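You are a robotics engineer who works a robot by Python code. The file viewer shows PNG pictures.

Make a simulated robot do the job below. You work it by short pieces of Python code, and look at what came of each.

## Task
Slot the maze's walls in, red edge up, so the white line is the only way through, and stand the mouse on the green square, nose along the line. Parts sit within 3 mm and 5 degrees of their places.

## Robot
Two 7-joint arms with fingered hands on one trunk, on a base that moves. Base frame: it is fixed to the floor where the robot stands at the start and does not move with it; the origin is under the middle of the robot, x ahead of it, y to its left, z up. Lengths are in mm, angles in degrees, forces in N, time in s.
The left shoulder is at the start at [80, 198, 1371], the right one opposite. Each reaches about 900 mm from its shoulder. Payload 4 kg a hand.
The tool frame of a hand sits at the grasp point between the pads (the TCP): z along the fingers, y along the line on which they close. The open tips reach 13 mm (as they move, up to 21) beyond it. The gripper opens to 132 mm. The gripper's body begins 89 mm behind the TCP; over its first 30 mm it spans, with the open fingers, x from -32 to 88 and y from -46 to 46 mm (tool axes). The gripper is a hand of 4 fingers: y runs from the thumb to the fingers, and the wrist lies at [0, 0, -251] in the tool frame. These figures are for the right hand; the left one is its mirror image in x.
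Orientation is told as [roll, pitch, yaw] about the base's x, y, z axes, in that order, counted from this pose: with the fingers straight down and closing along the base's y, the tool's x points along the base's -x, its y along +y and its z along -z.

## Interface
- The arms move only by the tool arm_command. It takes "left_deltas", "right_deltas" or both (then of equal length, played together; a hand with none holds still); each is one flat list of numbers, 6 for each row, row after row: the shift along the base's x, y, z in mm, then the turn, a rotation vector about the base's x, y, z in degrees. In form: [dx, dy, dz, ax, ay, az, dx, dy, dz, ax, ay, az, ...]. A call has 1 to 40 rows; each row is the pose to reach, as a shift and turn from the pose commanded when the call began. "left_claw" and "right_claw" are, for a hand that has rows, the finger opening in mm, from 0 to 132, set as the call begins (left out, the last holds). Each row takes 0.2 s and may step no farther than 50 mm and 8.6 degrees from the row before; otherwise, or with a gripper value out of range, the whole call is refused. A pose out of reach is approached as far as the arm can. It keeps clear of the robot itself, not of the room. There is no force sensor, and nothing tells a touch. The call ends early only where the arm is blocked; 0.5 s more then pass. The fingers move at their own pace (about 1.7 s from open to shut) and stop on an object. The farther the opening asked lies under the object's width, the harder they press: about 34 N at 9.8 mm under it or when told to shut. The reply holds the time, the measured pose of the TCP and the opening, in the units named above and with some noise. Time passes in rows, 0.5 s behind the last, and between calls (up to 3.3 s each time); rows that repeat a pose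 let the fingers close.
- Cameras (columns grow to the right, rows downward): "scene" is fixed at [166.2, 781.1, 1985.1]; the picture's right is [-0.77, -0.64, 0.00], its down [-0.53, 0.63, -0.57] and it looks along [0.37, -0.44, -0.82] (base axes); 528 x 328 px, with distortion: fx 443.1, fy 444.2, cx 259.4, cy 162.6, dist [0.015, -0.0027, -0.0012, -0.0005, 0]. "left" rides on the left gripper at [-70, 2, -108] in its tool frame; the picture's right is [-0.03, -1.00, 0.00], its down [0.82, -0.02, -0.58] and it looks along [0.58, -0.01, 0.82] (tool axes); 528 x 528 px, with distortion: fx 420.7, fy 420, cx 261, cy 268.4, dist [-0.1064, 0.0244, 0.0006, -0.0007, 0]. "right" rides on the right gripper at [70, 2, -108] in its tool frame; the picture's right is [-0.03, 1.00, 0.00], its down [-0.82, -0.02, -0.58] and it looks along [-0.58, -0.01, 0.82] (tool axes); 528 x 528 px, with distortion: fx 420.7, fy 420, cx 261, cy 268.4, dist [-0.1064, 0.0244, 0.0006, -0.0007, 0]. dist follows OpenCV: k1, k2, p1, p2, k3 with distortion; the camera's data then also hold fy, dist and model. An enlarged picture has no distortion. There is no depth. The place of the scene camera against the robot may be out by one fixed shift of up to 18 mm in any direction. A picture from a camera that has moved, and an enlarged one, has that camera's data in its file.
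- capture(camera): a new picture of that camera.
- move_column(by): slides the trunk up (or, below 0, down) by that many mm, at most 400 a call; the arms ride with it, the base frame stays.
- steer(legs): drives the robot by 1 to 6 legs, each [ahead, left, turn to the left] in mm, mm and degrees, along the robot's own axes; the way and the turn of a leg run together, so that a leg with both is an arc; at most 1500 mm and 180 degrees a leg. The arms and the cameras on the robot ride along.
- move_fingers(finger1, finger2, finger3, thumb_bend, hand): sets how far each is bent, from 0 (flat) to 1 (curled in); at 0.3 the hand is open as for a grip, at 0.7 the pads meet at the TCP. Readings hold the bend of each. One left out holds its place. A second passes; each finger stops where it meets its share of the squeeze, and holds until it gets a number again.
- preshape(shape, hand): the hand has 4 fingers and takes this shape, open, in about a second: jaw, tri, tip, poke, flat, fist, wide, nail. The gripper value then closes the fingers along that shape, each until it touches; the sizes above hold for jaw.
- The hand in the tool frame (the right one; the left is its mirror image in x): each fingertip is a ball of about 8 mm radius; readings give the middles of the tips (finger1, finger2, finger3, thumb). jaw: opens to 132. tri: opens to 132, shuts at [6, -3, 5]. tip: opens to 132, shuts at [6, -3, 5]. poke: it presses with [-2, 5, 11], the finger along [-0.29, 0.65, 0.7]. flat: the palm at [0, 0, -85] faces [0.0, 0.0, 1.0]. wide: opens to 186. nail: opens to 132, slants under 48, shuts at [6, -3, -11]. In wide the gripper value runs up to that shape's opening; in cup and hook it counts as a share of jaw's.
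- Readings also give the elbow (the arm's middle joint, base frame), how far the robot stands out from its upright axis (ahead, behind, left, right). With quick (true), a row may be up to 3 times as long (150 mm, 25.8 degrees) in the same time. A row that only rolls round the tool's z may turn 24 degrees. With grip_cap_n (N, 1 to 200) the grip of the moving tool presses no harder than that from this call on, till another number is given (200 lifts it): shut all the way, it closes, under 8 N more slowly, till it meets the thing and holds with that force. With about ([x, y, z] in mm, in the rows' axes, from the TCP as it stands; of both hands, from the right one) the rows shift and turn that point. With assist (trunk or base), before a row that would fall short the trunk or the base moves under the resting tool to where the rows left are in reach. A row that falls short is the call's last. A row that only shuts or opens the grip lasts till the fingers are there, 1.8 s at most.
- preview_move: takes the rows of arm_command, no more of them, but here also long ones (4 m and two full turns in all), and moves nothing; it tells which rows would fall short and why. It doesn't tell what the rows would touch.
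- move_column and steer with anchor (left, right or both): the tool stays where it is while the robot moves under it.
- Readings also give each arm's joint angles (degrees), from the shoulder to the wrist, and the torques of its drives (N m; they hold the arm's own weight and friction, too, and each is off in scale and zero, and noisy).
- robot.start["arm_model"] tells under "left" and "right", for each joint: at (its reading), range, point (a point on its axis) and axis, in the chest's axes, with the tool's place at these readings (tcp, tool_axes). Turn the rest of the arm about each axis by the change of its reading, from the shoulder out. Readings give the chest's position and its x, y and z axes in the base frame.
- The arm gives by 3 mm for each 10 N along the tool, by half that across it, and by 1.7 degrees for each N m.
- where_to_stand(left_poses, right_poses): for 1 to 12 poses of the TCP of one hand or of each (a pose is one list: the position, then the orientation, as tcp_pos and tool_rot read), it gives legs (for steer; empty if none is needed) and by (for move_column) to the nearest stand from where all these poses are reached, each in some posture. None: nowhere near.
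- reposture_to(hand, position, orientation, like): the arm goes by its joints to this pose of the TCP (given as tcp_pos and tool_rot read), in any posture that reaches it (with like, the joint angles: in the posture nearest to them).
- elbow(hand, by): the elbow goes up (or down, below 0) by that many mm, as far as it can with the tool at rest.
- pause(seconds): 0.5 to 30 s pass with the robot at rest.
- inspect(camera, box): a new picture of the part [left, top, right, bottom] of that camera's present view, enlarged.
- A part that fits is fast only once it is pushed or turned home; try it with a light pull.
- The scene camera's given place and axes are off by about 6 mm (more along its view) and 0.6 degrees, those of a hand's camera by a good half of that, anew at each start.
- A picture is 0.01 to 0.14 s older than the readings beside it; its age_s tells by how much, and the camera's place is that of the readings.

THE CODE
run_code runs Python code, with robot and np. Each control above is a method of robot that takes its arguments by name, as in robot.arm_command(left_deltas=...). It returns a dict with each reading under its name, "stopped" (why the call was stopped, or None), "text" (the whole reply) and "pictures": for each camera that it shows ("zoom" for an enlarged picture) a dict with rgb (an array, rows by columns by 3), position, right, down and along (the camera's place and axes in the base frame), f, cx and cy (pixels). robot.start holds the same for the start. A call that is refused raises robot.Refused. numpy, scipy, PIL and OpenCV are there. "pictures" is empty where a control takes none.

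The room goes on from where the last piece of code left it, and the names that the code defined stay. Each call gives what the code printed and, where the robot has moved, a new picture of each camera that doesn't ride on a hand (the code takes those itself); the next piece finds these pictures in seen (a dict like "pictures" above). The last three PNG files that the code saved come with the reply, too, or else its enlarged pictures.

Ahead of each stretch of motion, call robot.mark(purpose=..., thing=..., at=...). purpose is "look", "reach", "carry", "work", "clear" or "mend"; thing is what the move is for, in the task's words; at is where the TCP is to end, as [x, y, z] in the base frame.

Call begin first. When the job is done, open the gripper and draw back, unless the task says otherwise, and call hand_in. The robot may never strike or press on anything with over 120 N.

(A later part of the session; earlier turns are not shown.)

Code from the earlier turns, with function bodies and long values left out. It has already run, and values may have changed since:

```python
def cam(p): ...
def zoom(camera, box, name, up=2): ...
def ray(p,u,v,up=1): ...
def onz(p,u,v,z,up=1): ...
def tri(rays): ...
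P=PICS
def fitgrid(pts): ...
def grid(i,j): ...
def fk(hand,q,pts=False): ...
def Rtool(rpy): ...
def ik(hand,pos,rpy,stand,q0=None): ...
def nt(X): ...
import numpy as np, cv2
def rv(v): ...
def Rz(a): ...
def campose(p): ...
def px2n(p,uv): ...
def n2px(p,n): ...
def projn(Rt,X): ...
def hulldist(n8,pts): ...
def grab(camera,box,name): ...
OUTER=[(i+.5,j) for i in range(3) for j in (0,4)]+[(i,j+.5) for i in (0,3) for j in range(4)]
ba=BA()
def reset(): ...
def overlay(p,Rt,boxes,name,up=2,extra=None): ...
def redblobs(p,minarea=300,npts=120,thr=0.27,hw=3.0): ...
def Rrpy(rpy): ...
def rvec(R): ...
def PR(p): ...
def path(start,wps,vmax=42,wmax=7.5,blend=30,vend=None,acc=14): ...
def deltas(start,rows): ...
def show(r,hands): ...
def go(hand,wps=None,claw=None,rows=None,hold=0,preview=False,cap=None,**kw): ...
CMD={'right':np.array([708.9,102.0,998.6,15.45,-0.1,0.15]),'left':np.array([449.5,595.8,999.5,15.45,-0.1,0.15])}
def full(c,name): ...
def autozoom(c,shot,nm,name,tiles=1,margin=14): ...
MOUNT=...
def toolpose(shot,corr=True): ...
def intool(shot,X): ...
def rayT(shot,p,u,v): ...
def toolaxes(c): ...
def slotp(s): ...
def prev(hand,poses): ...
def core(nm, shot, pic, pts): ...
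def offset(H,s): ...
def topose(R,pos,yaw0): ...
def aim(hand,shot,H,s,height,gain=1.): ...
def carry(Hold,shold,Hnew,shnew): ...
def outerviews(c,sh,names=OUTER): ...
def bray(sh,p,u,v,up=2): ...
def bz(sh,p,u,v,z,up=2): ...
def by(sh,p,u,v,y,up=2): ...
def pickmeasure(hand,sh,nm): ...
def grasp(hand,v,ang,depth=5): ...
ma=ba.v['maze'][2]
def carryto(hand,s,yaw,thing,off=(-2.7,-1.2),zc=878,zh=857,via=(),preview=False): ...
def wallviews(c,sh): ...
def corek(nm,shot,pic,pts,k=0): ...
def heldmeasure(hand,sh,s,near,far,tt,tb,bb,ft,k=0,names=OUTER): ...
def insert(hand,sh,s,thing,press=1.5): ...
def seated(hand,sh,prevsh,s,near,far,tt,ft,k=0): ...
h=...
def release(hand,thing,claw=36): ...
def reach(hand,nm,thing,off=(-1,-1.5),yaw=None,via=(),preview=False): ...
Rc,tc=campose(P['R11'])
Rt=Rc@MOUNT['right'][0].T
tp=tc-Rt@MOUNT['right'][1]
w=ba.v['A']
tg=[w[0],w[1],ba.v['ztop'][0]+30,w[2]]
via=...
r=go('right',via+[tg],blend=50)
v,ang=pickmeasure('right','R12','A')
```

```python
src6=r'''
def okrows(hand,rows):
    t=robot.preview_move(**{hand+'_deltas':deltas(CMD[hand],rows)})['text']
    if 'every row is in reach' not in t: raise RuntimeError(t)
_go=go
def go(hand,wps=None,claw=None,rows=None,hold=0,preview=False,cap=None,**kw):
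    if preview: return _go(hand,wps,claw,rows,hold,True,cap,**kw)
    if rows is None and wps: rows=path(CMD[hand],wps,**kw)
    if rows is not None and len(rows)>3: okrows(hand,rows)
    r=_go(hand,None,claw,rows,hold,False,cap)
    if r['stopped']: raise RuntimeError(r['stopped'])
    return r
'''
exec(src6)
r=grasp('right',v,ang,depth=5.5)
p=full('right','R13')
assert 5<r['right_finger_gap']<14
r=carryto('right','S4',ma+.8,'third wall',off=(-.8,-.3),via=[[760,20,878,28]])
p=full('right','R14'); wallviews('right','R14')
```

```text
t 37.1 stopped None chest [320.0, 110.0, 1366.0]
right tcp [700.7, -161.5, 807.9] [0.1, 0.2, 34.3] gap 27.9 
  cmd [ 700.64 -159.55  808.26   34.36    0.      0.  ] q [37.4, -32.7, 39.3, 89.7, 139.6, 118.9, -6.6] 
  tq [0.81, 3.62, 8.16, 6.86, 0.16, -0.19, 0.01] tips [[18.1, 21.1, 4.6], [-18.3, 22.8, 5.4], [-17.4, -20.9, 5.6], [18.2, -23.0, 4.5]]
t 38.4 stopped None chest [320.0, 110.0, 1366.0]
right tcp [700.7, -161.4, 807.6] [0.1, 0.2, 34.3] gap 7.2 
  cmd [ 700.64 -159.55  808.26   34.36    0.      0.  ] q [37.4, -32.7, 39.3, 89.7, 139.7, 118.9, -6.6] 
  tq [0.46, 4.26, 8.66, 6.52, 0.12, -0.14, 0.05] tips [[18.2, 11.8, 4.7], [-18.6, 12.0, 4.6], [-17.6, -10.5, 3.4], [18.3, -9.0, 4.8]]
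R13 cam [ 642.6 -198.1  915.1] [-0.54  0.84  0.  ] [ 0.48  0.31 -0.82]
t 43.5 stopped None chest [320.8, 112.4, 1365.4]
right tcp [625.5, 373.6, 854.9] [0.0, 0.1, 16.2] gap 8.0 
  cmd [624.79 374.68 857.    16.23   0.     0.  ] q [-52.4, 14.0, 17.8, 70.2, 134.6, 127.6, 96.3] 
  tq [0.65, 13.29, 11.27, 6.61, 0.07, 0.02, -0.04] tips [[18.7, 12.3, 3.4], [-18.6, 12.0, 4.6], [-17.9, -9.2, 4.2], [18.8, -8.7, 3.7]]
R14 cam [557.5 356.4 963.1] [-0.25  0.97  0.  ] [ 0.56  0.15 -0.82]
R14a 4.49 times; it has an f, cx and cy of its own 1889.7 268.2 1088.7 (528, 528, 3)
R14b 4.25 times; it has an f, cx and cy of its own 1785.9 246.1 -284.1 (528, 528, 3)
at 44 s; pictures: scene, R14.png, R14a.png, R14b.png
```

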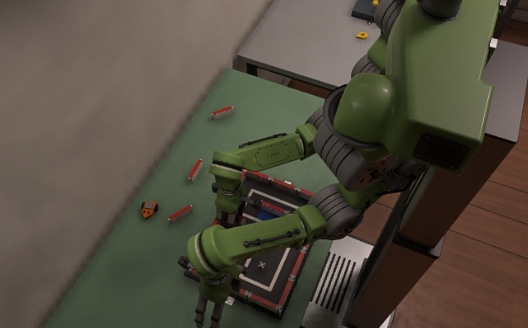

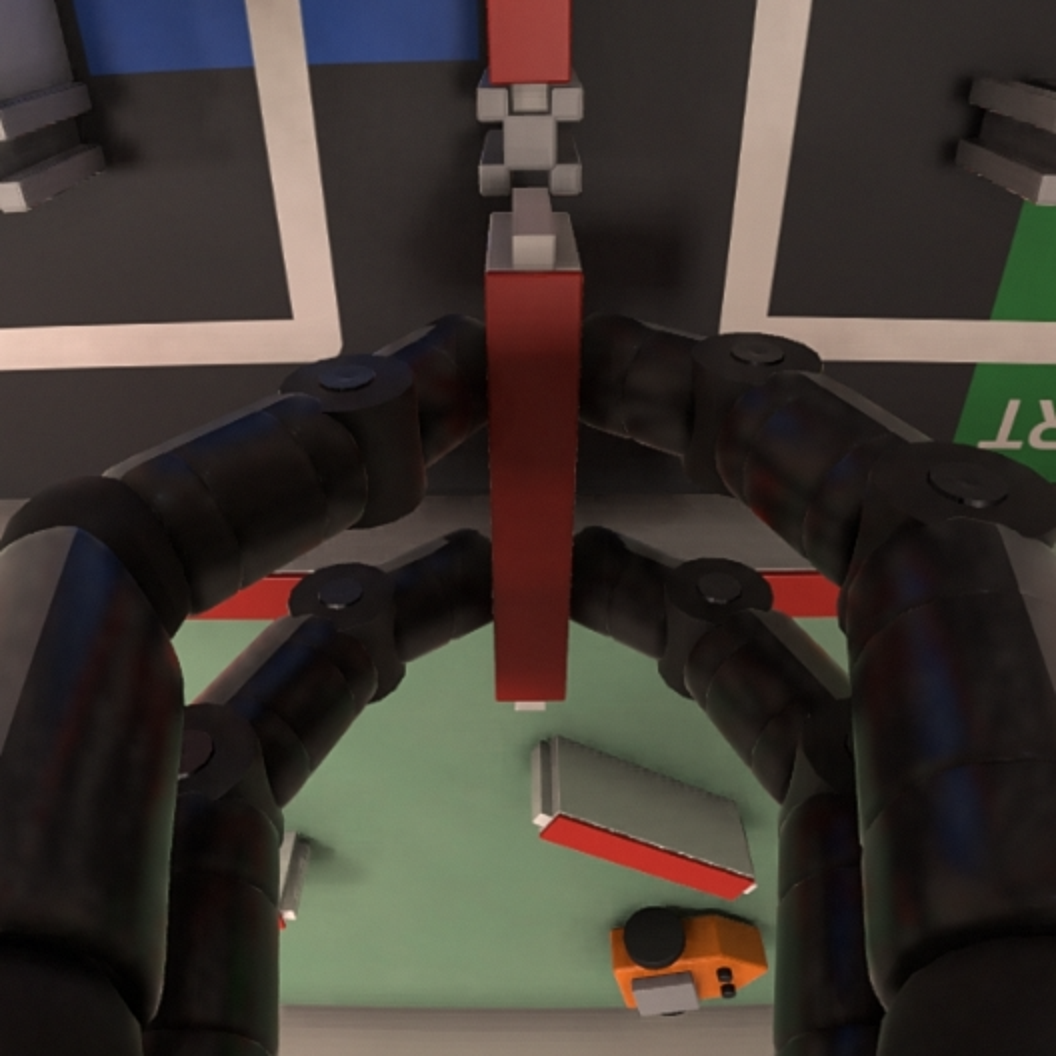

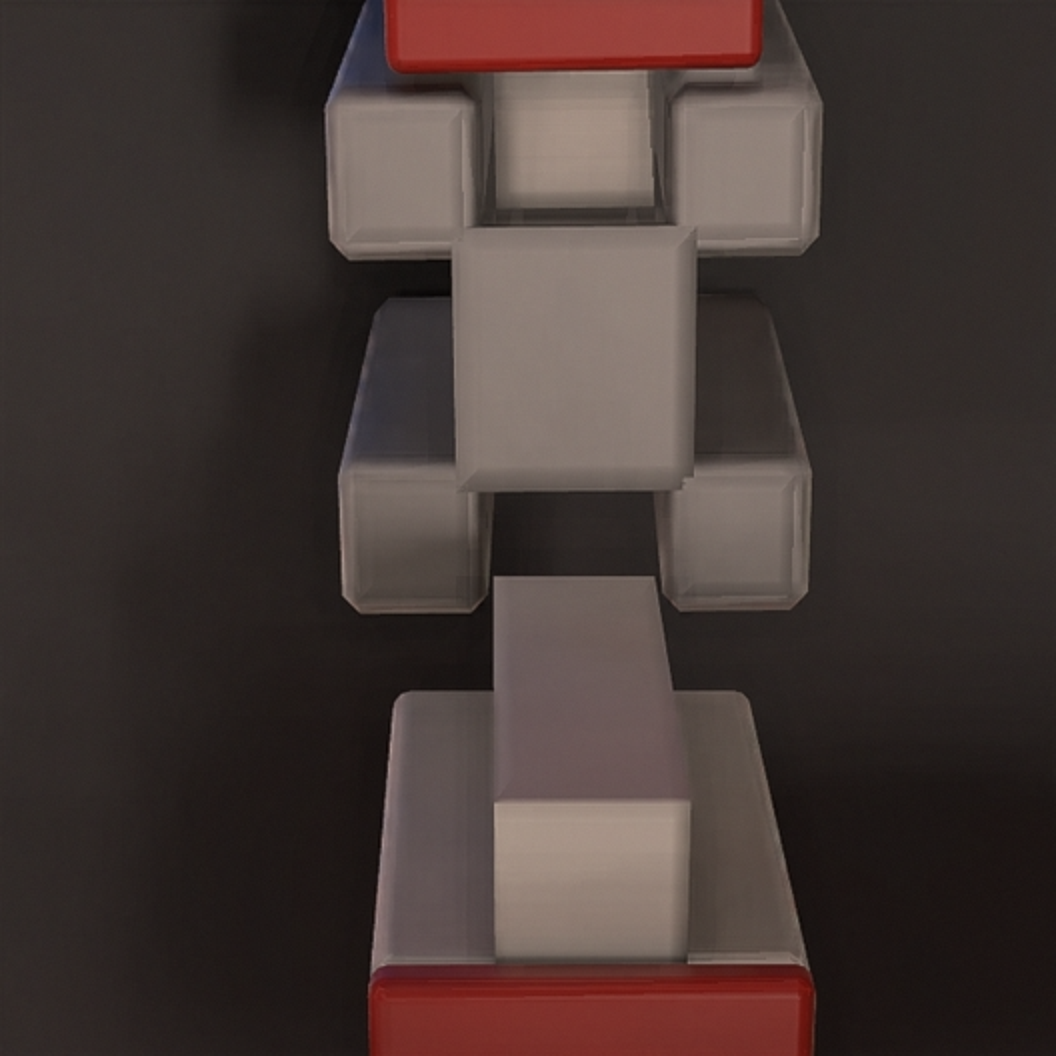

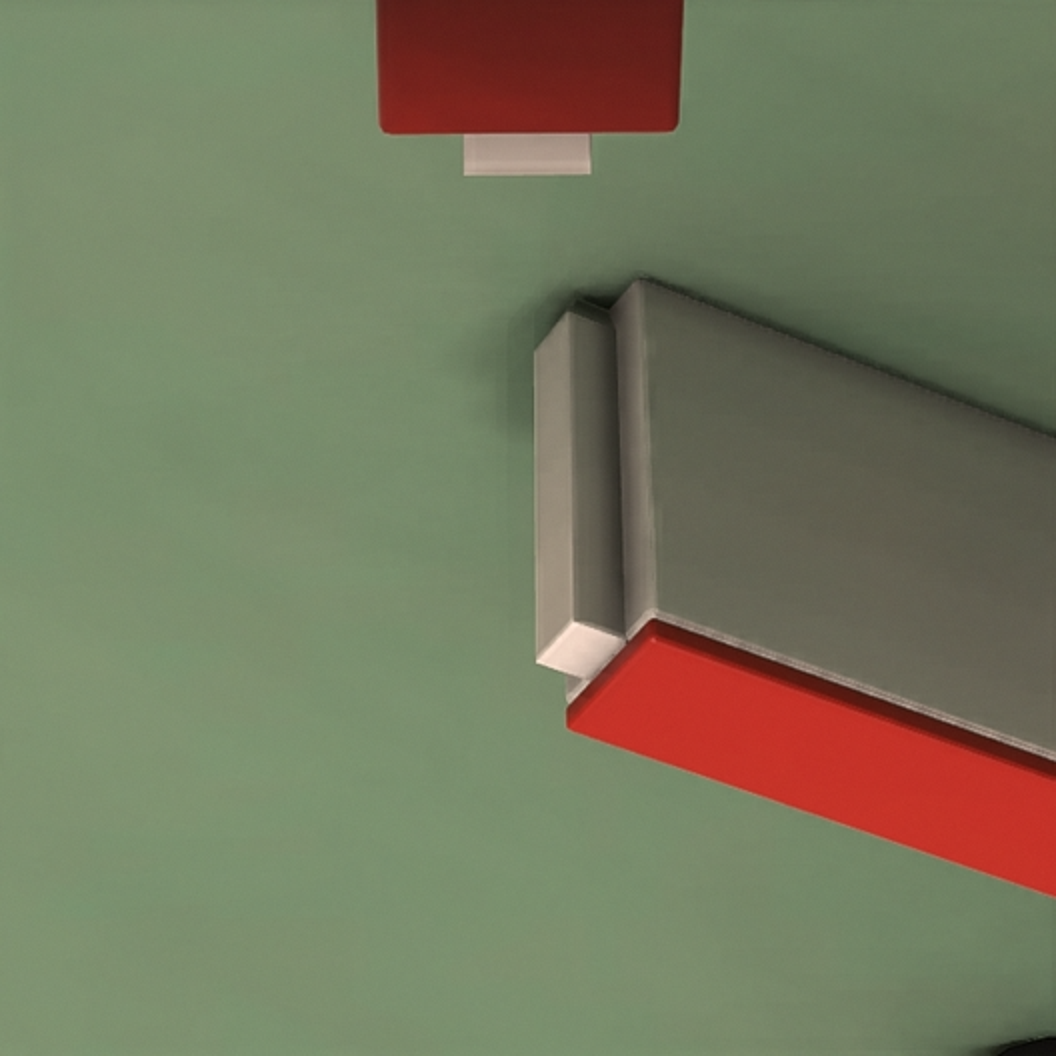

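```python
ba.solve(fs=1.5,it=6); ba.report(keys=['cam_right','maze','E','F','D'],shots=[])
heldmeasure('right','R14','S4',((1,2),[(452,229),(698,227),(694,489),(458,492)]),None,
  [(495,801),(691,800)],[(494,576),(654,576)],[(395,692),(749,692)],[(464,176),(591,175)],names=OUTER+['F'])
zoom('right',[297,435,390,528],'R14m');
```

```text
cam_right [ 0.1   0.15  1.4  -0.21 -0.09 -0.38] +- [1.31 1.45 1.56 0.04 0.05 0.06]
maze [537.71 350.88  15.41 825.17  90.  ] +- [1.3  1.3  0.06 1.65 0.02]
E [846.56 310.4  107.05] +- [1.31 1.31 0.12]
F [768.31 448.35  75.68] +- [1.32 1.51 0.14]
D [947.81  71.72  65.03] +- [1.38 1.33 0.08]
[('F', 1), ((0, 2.5), 1), ((0, 1.5), 1)]
n_R14 [ 0.19 -0.52  0.31 -0.08  0.12 -0.06] +- [0.04 0.12 0.09 0.04 0.02 0.03]
HR14 [624.59 374.73 862.38  -0.79  -0.66  14.83] +- [0.04 0.03 0.08 0.07 0.06 0.04]
R14 (1, 2):0.2 HR14:0.2 HR14:0.4 HR14:0.2 HR14:0.1 F:0.1 F:0.2 (0, 2.5):2.8 (0, 1.5):0.7
tongue bottom -1 [ 0.44 -0.13  6.77]
tongue bottom 1 [ 0.43 -0.9   7.65]
top centre [ 0.09 -0.1  37.2 ] rot [-0.79 -0.65 -0.58]
off [ 0.52 -1.36 -1.71] in tool [ 0.32  1.56 -7.09]
R14m 5.10 times; it has an f, cx and cy of its own 2144.0 -175.6 -864.9 (528, 528, 3)
at 44 s; pictures: R14m.png
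```

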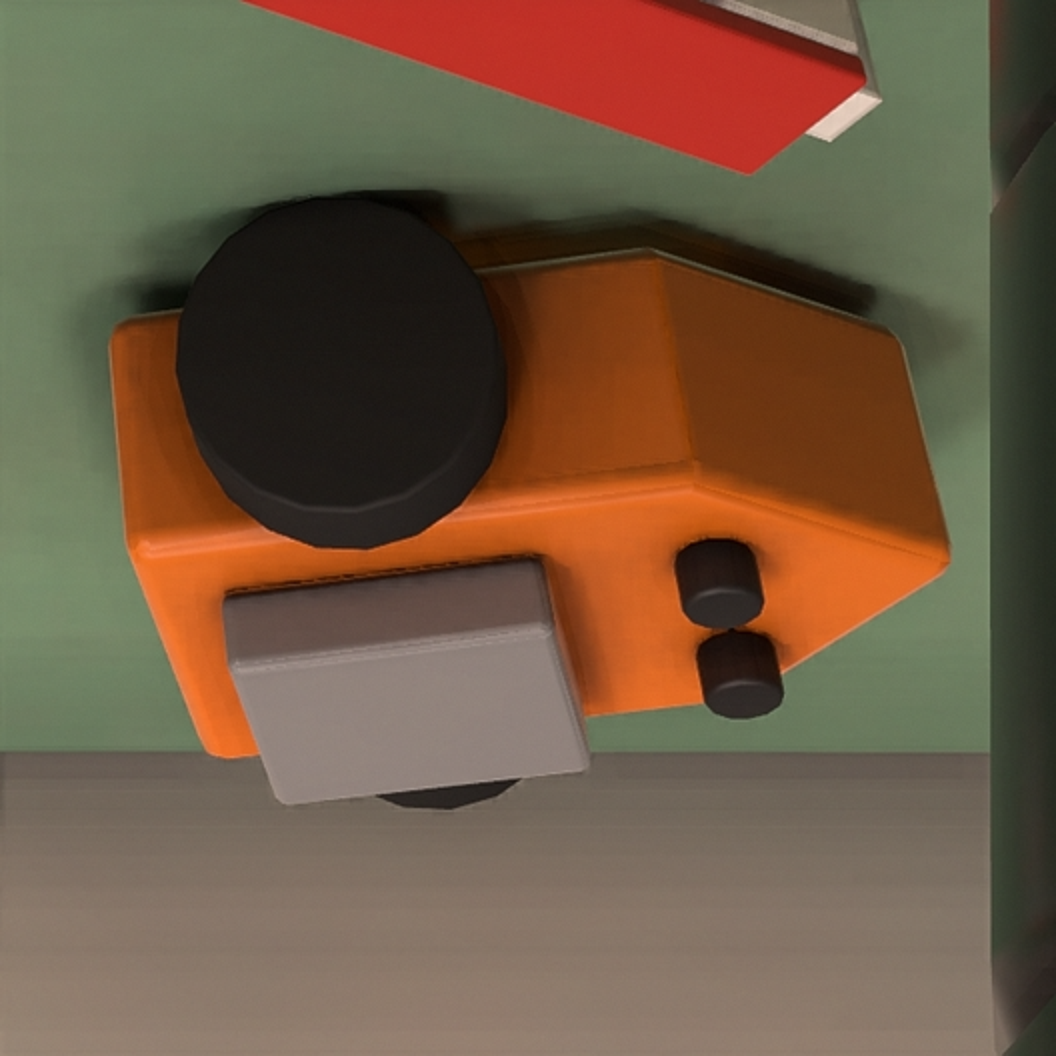

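```python
r=insert('right','R14','S4','third wall')
p=full('right','R15'); wallviews('right','R15')
```

```text
shift [ -0.21   0.15 -37.23] turn [0.59 0.84 0.58]
t 45.8 stopped None chest [321.0, 112.4, 1365.5]
right tcp [625.8, 373.7, 818.4] [0.9, 0.7, 16.8] gap 8.2 
  cmd [624.59 374.83 818.27  16.81   0.59   0.84] q [-51.9, 15.7, 12.8, 67.5, 141.5, 117.8, 101.0] 
  tq [-0.17, 14.3, 11.25, 6.35, 0.22, -0.2, -0.09] tips [[18.7, 12.3, 3.4], [-18.1, 10.7, 3.8], [-17.9, -9.2, 4.2], [18.0, -8.4, 3.9]]
R15 cam [558.9 353.6 926.8] [-0.26  0.96  0.02] [ 0.54  0.16 -0.82]
R15a 4.49 times; it has an f, cx and cy of its own 1889.7 268.2 1088.7 (528, 528, 3)
R15b 4.25 times; it has an f, cx and cy of its own 1785.9 246.1 -284.1 (528, 528, 3)
at 46 s; pictures: scene, R15.png, R15a.png, R15b.png
```

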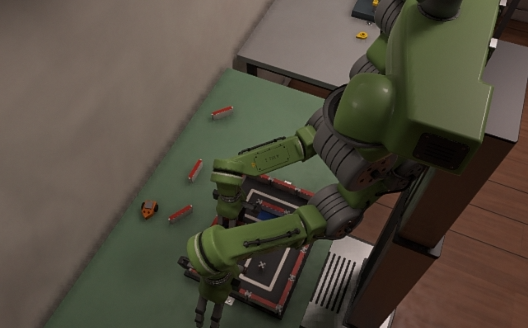

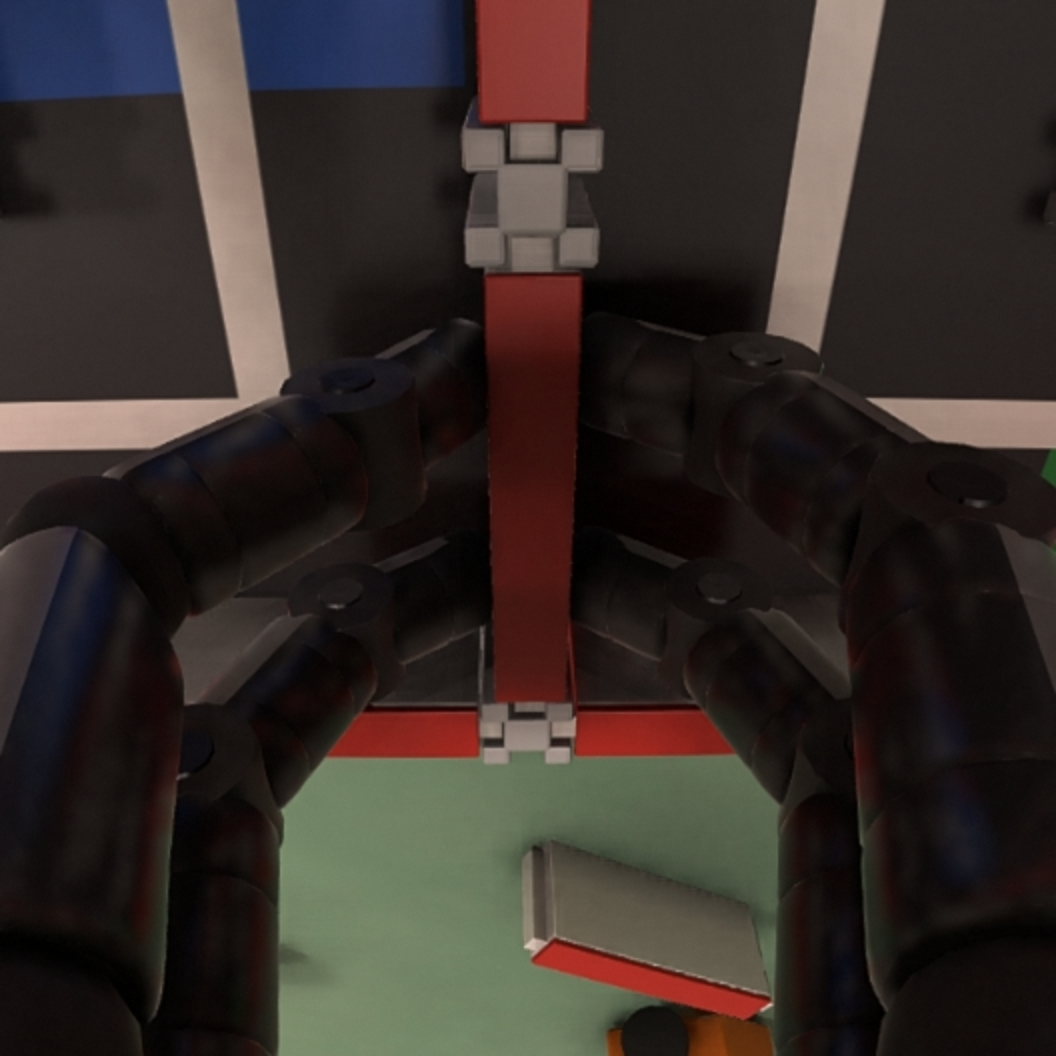

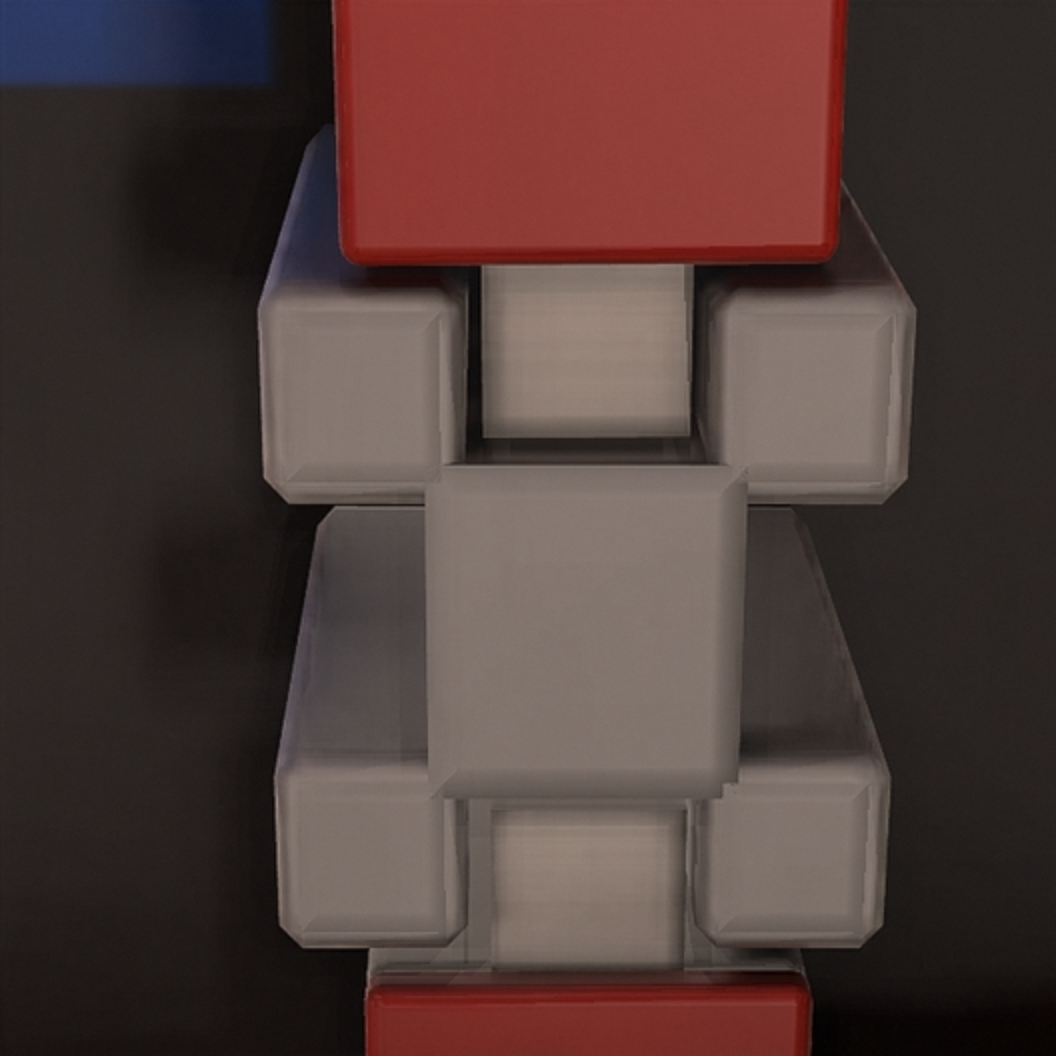

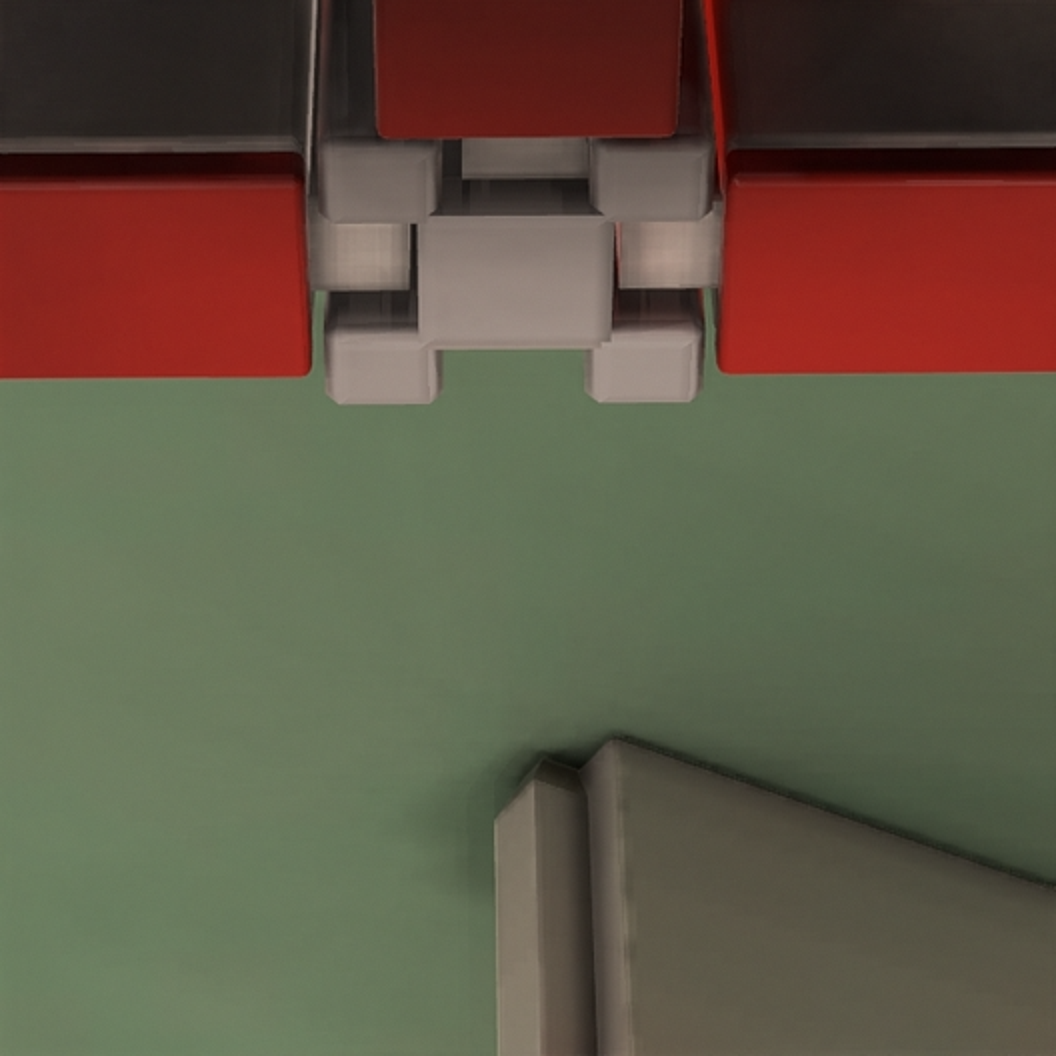

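```python
h=seated('right','R15','R14','S4',((1,2),[(425,466),(748,467),(738,797),(430,798)]),((0,2),[(418,217),(613,216),(611,347),(420,349)]),[(492,809),(686,808)],[(462,180),(589,178)])
assert abs(h)<1
reach('right','D','fourth wall',off=(.7,-1.5),preview=True)
release('right','third wall'); r=reach('right','D','fourth wall',off=(.7,-1.5))
p=full('right','R16'); v,ang=pickmeasure('right','R16','D')
```

```text
n_R15 [ 0.31  0.62  0.16  0.02 -0.02  0.04] +- [0.12 0.17 0.2  0.1  0.09 0.02]
HR15 [624.52 375.08 825.51   0.07   0.17  15.57] +- [0.07 0.03 0.17 0.64 0.15 0.03]
R15 (1, 2):0.2 (0, 2):0.3 HR15:0.2 HR15:0.3 HR15:0.2 HR15:0.3
tongue bottom -1 [  0.03   0.19 -29.55]
tongue bottom 1 [  0.03   0.4  -29.78]
top centre [0.12 0.26 0.34] rot [0.07 0.17 0.15]
off [ 0.46 -1.   -0.16] in tool [ 0.23  1.47 -7.37]
15 rows every row is in reach
right fingertips at the last pose, as now bent (base frame): [[929.0, 61.0, 838.0], [945.0, 93.0, 838.0], [963.0, 85.0, 838.0], [947.0, 53.0, 838.0]]
t 47.1 stopped None chest [320.8, 112.3, 1365.4]
right tcp [625.5, 373.7, 818.2] [1.0, 0.7, 16.9] gap 36.6 
  cmd [624.59 374.83 818.27  16.81   0.59   0.84] q [-51.9, 15.7, 12.8, 67.5, 141.6, 117.7, 100.9] 
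  tq [0.69, 13.45, 10.81, 6.23, 0.17, -0.06, -0.06] tips [[18.3, 25.9, 4.8], [-18.2, 25.5, 4.8], [-17.3, -25.8, 5.2], [18.0, -25.6, 5.2]]
t 50.6 stopped None chest [322.4, 110.0, 1365.8]
right tcp [948.8, 72.2, 842.3] [0.3, -0.2, 65.2] gap 36.1 
  cmd [947.11  73.22 843.02  65.03   0.     0.  ] q [0.8, 23.7, 18.9, 50.6, 142.6, 114.2, 1.7] 
  tq [0.19, 15.84, 12.51, 6.72, 0.06, -0.16, 0.01] tips [[18.3, 25.9, 4.8], [-18.2, 25.5, 4.8], [-17.3, -25.8, 5.2], [18.0, -25.6, 5.2]]
R16 cam [917.4   9.1 949.4] [-0.9   0.44  0.  ] [ 0.25  0.52 -0.81]
n_R16 [-0.94  0.65  0.06  0.04  0.03  0.08] +- [0.23 0.2  0.21 0.09 0.09 0.05]
D [947.81  71.72  65.01] +- [0.03 0.04 0.05]
R16 D:0.1 D:0.1
wall in tool [ 1.01 -1.13 28.63] angle 0.12249162398533002 off [ 0.21 -0.26 -1.36]
at 51 s; pictures: scene, R16.png
```

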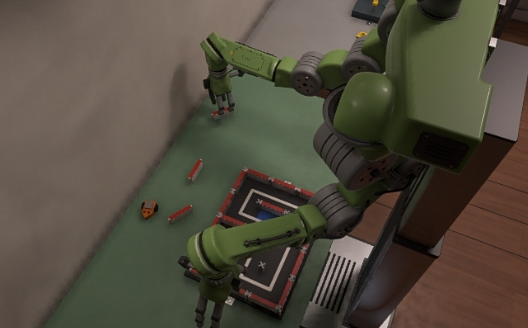

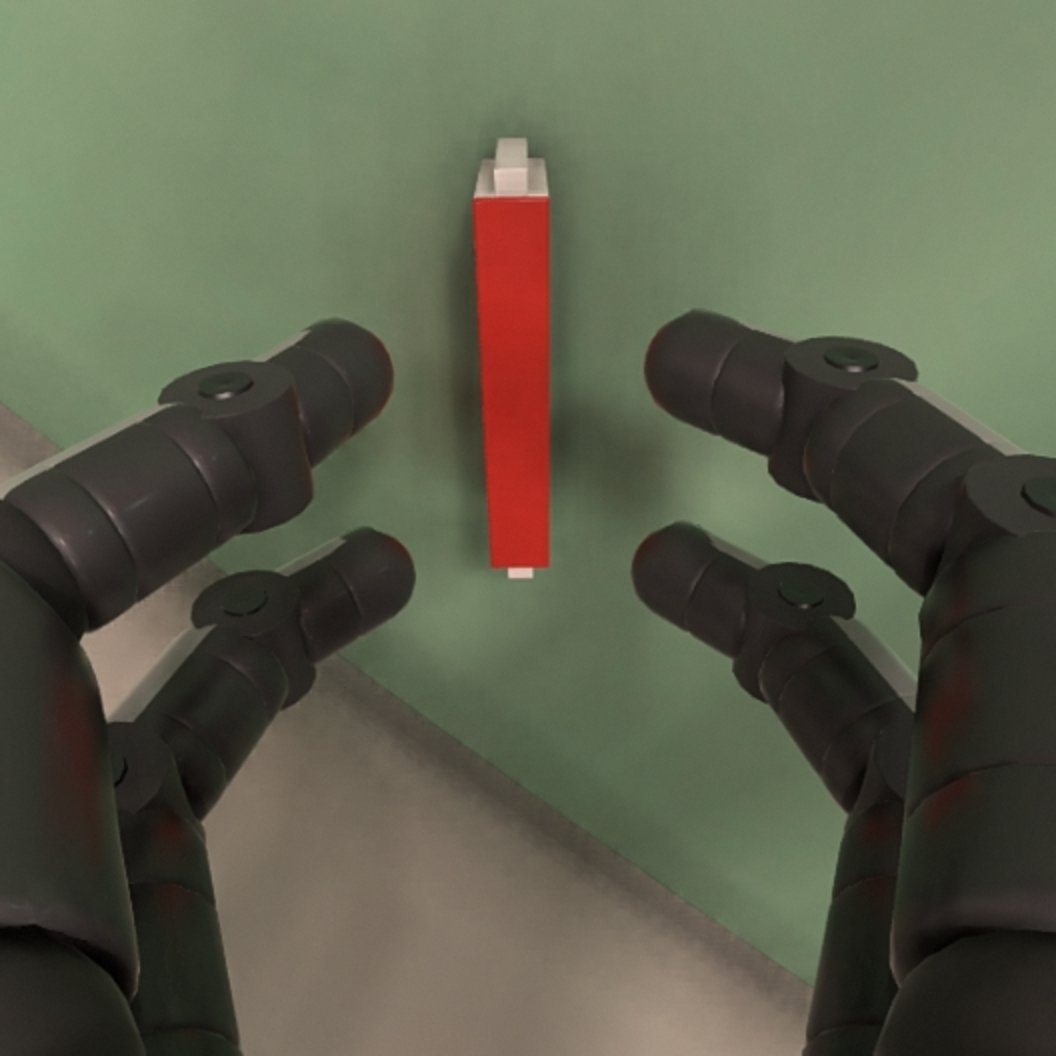

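```python
r=grasp('right',v,ang,depth=5.5)
assert 5<r['right_finger_gap']<14
r=carryto('right','S3',ma+90+.8,'fourth wall',off=(-.8,-.3))
p=full('right','R17'); wallviews('right','R17')
```

```text
t 51.7 stopped None chest [322.4, 109.9, 1365.8]
right tcp [950.3, 70.6, 808.3] [0.2, -0.2, 65.2] gap 28.7 
  cmd [947.83  72.33 808.9   64.9    0.     0.  ] q [0.9, 26.7, 13.6, 47.1, 146.9, 105.7, 5.9] 
  tq [0.41, 16.16, 11.51, 6.09, 0.12, -0.12, 0.04] tips [[18.2, 20.7, 5.3], [-17.8, 21.6, 5.5], [-17.6, -21.5, 5.1], [18.1, -22.1, 5.2]]
t 53.4 stopped None chest [322.6, 109.9, 1365.8]
right tcp [949.3, 71.2, 808.0] [0.2, -0.2, 65.2] gap 9.2 
  cmd [947.83  72.33 808.9   64.9    0.     0.  ] q [0.9, 26.9, 13.4, 46.9, 147.0, 105.5, 6.0] 
  tq [0.45, 15.73, 11.96, 6.48, 0.05, -0.05, -0.05] tips [[17.8, 10.9, 4.1], [-17.8, 11.2, 5.0], [-17.8, -9.8, 4.2], [18.0, -10.8, 3.6]]
t 57.2 stopped None chest [319.8, 111.1, 1365.6]
right tcp [507.6, 293.8, 858.0] [0.1, 0.3, 106.5] gap 9.3 
  cmd [507.09 295.84 857.   106.23   0.     0.  ] q [-65.3, -12.9, 33.9, 85.1, 129.5, 135.2, 13.8] 
  tq [0.51, 7.73, 10.5, 6.5, 0.11, -0.12, 0.02] tips [[17.8, 10.9, 4.1], [-17.8, 11.2, 5.0], [-17.8, -9.8, 4.2], [18.0, -10.8, 3.6]]
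R17 cam [525.3 229.8 965. ] [-0.97 -0.26  0.  ] [-0.15  0.55 -0.82]
R17a 4.49 times; it has an f, cx and cy of its own 1889.7 268.2 1088.7 (528, 528, 3)
R17b 4.25 times; it has an f, cx and cy of its own 1785.9 246.1 -284.1 (528, 528, 3)
at 57 s; pictures: scene, R17.png, R17a.png, R17b.png
```

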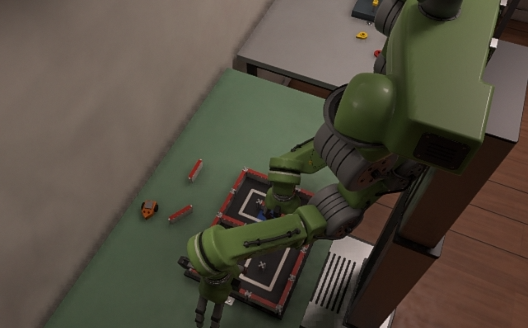

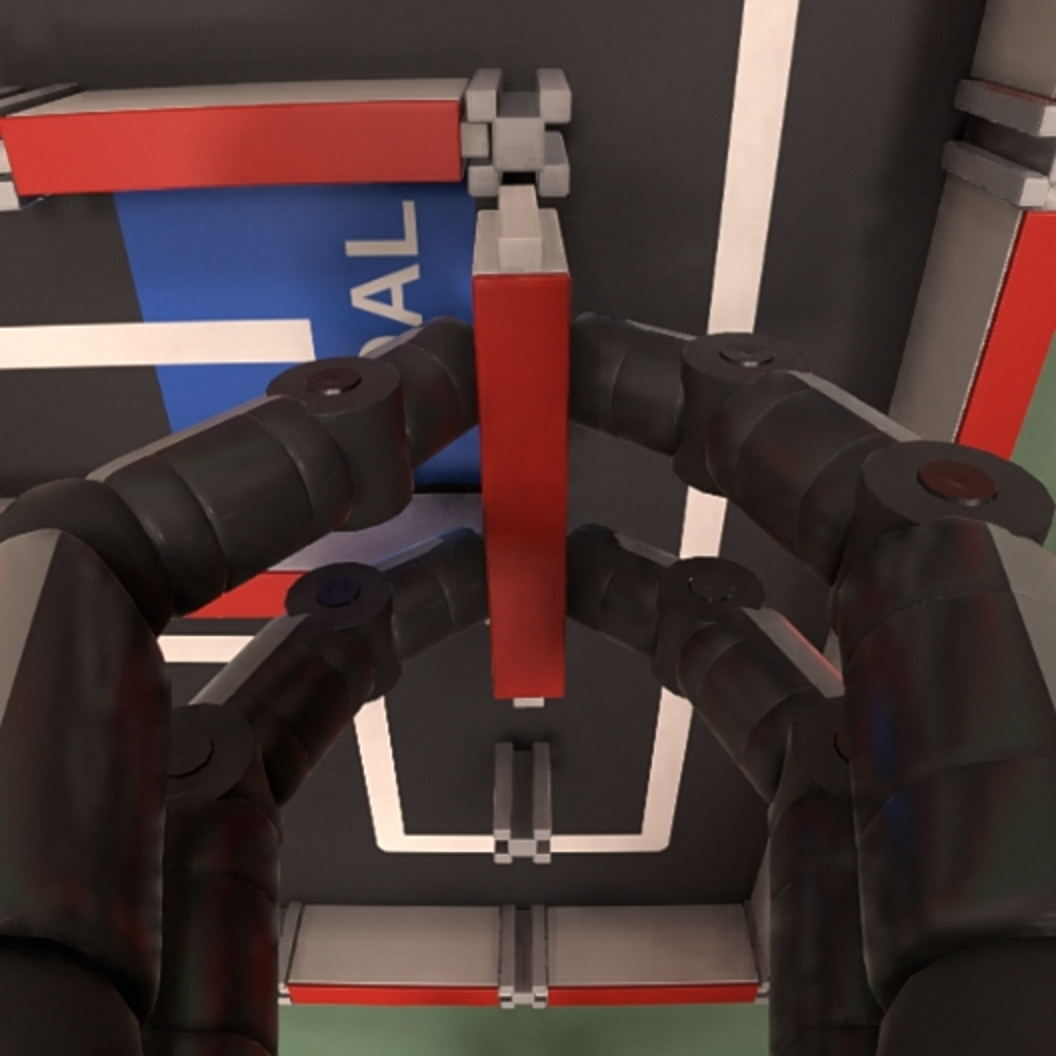

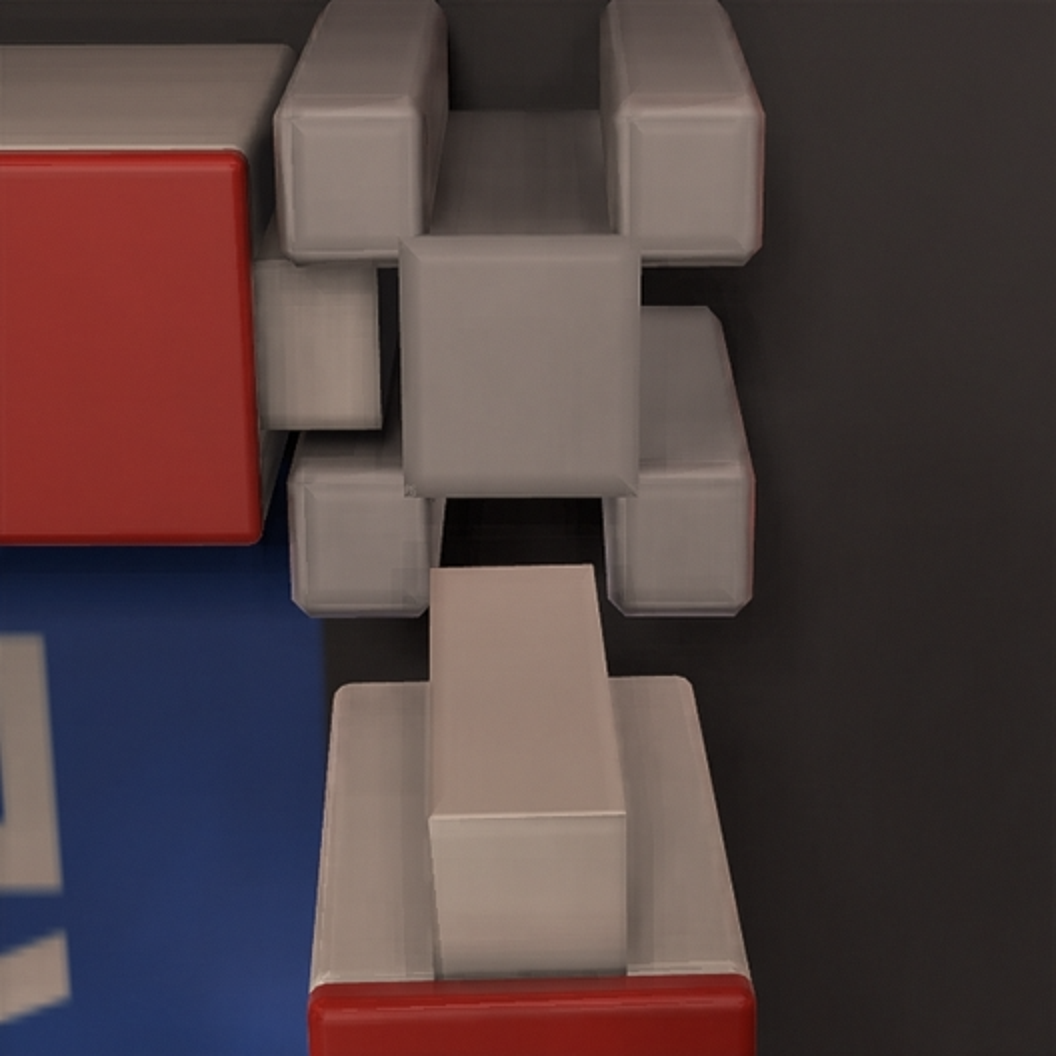

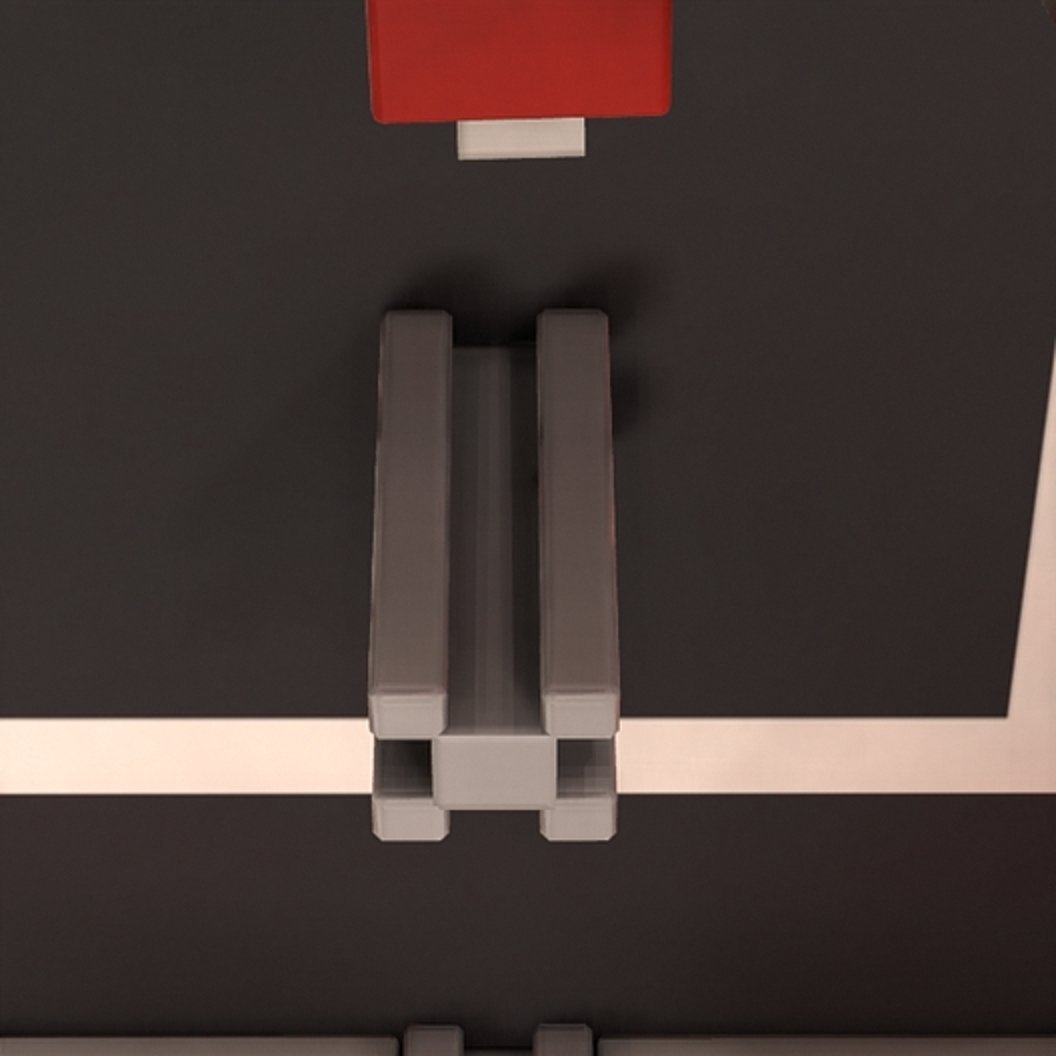

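```python
heldmeasure('right','R17','S3',((2,3),[(399,239),(642,236),(638,497),(404,497)]),((2,1),[(432,737),(556,737),(555,808),(434,809)]),
  [(429,816),(627,813)],[(430,568),(594,564)],[(335,685),(692,676)],[(458,160),(585,156)],k=1)
```

```text
[((1.5, 0), 1), ((2.5, 0), 1), ((3, 2.5), 2)]
n_R17 [-1.27 -1.32 -0.03  0.04  0.06 -0.  ] +- [0.06 0.04 0.06 0.01 0.02 0.01]
HR17 [505.41 295.18 863.58  -1.2    0.9  106.25] +- [0.03 0.03 0.07 0.06 0.05 0.02]
R17 (2, 3):0.4 (2, 1):0.6 HR17:0.3 HR17:0.2 HR17:0.1 HR17:0.1 (1.5, 0):0.0 (2.5, 0):0.1 (3, 2.5):21.3 (3, 2.5):0.2
tongue bottom -1 [-0.56 -0.25  9.01]
tongue bottom 1 [-0.58  0.86  7.82]
top centre [-0.11  0.94 38.41] rot [-1.21  0.89  0.84]
off [-1.16 -0.34 -0.43] in tool [ 0.19  0.61 -7.01]
at 57 s; pictures: 187_zoom.png, 188_zoom.png, 189_zoom.png
```

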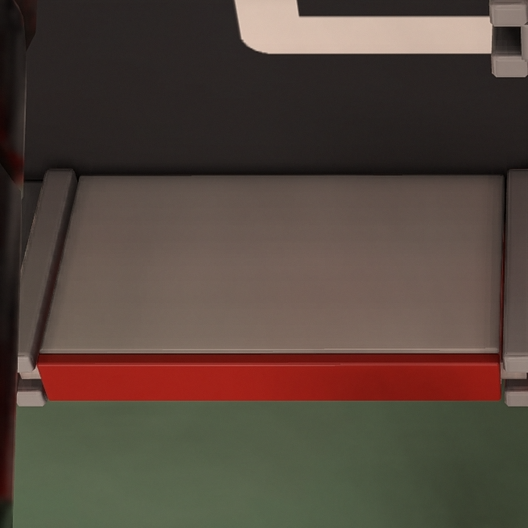

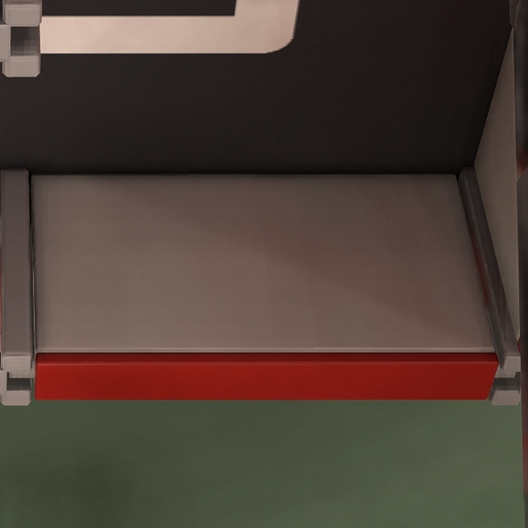

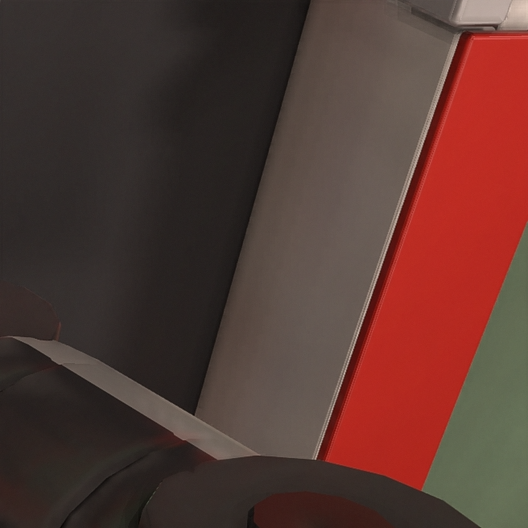

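```python
def prune(sh=None,lim=4):
    n=len(ba.obs); ba.obs=[o for o in ba.obs if (sh is not None and o[0]!=sh) or np.median(np.abs(ba.res(o)[0]*o[3]))<lim]; print('dropped',n-len(ba.obs))
prune('R17'); ba.solve(free=['n_R17','HR17'],fs=1.5); offset('HR17','S3')
r=insert('right','R17','S3','fourth wall')
p=full('right','R18'); wallviews('right','R18')
```

```text
dropped 1
tongue bottom -1 [-0.56 -0.24  8.97]
tongue bottom 1 [-0.57  0.84  7.78]
top centre [-0.11  0.94 38.37] rot [-1.23  0.88  0.82]
shift [  0.71   0.41 -38.37] turn [ 0.52  1.42 -0.82]
t 59.6 stopped None chest [319.3, 110.7, 1365.6]
right tcp [508.2, 296.3, 819.1] [1.1, -0.9, 105.6] gap 9.3 
  cmd [507.8  296.25 817.13 105.42   0.53   1.41] q [-64.2, -10.6, 27.1, 83.9, 137.7, 124.7, 20.6] 
  tq [0.18, 7.42, 8.66, 5.01, 0.07, -0.04, -0.07] tips [[17.8, 10.9, 4.1], [-17.8, 11.2, 5.0], [-17.8, -9.8, 4.2], [18.0, -10.8, 3.6]]
R18 cam [527.2 226.3 925.7] [-0.97 -0.25  0.02] [-0.16  0.57 -0.81]
R18a 4.49 times; it has an f, cx and cy of its own 1889.7 268.2 1088.7 (528, 528, 3)
R18b 4.25 times; it has an f, cx and cy of its own 1785.9 246.1 -284.1 (528, 528, 3)
at 60 s; pictures: scene, R18.png, R18a.png, R18b.png
```

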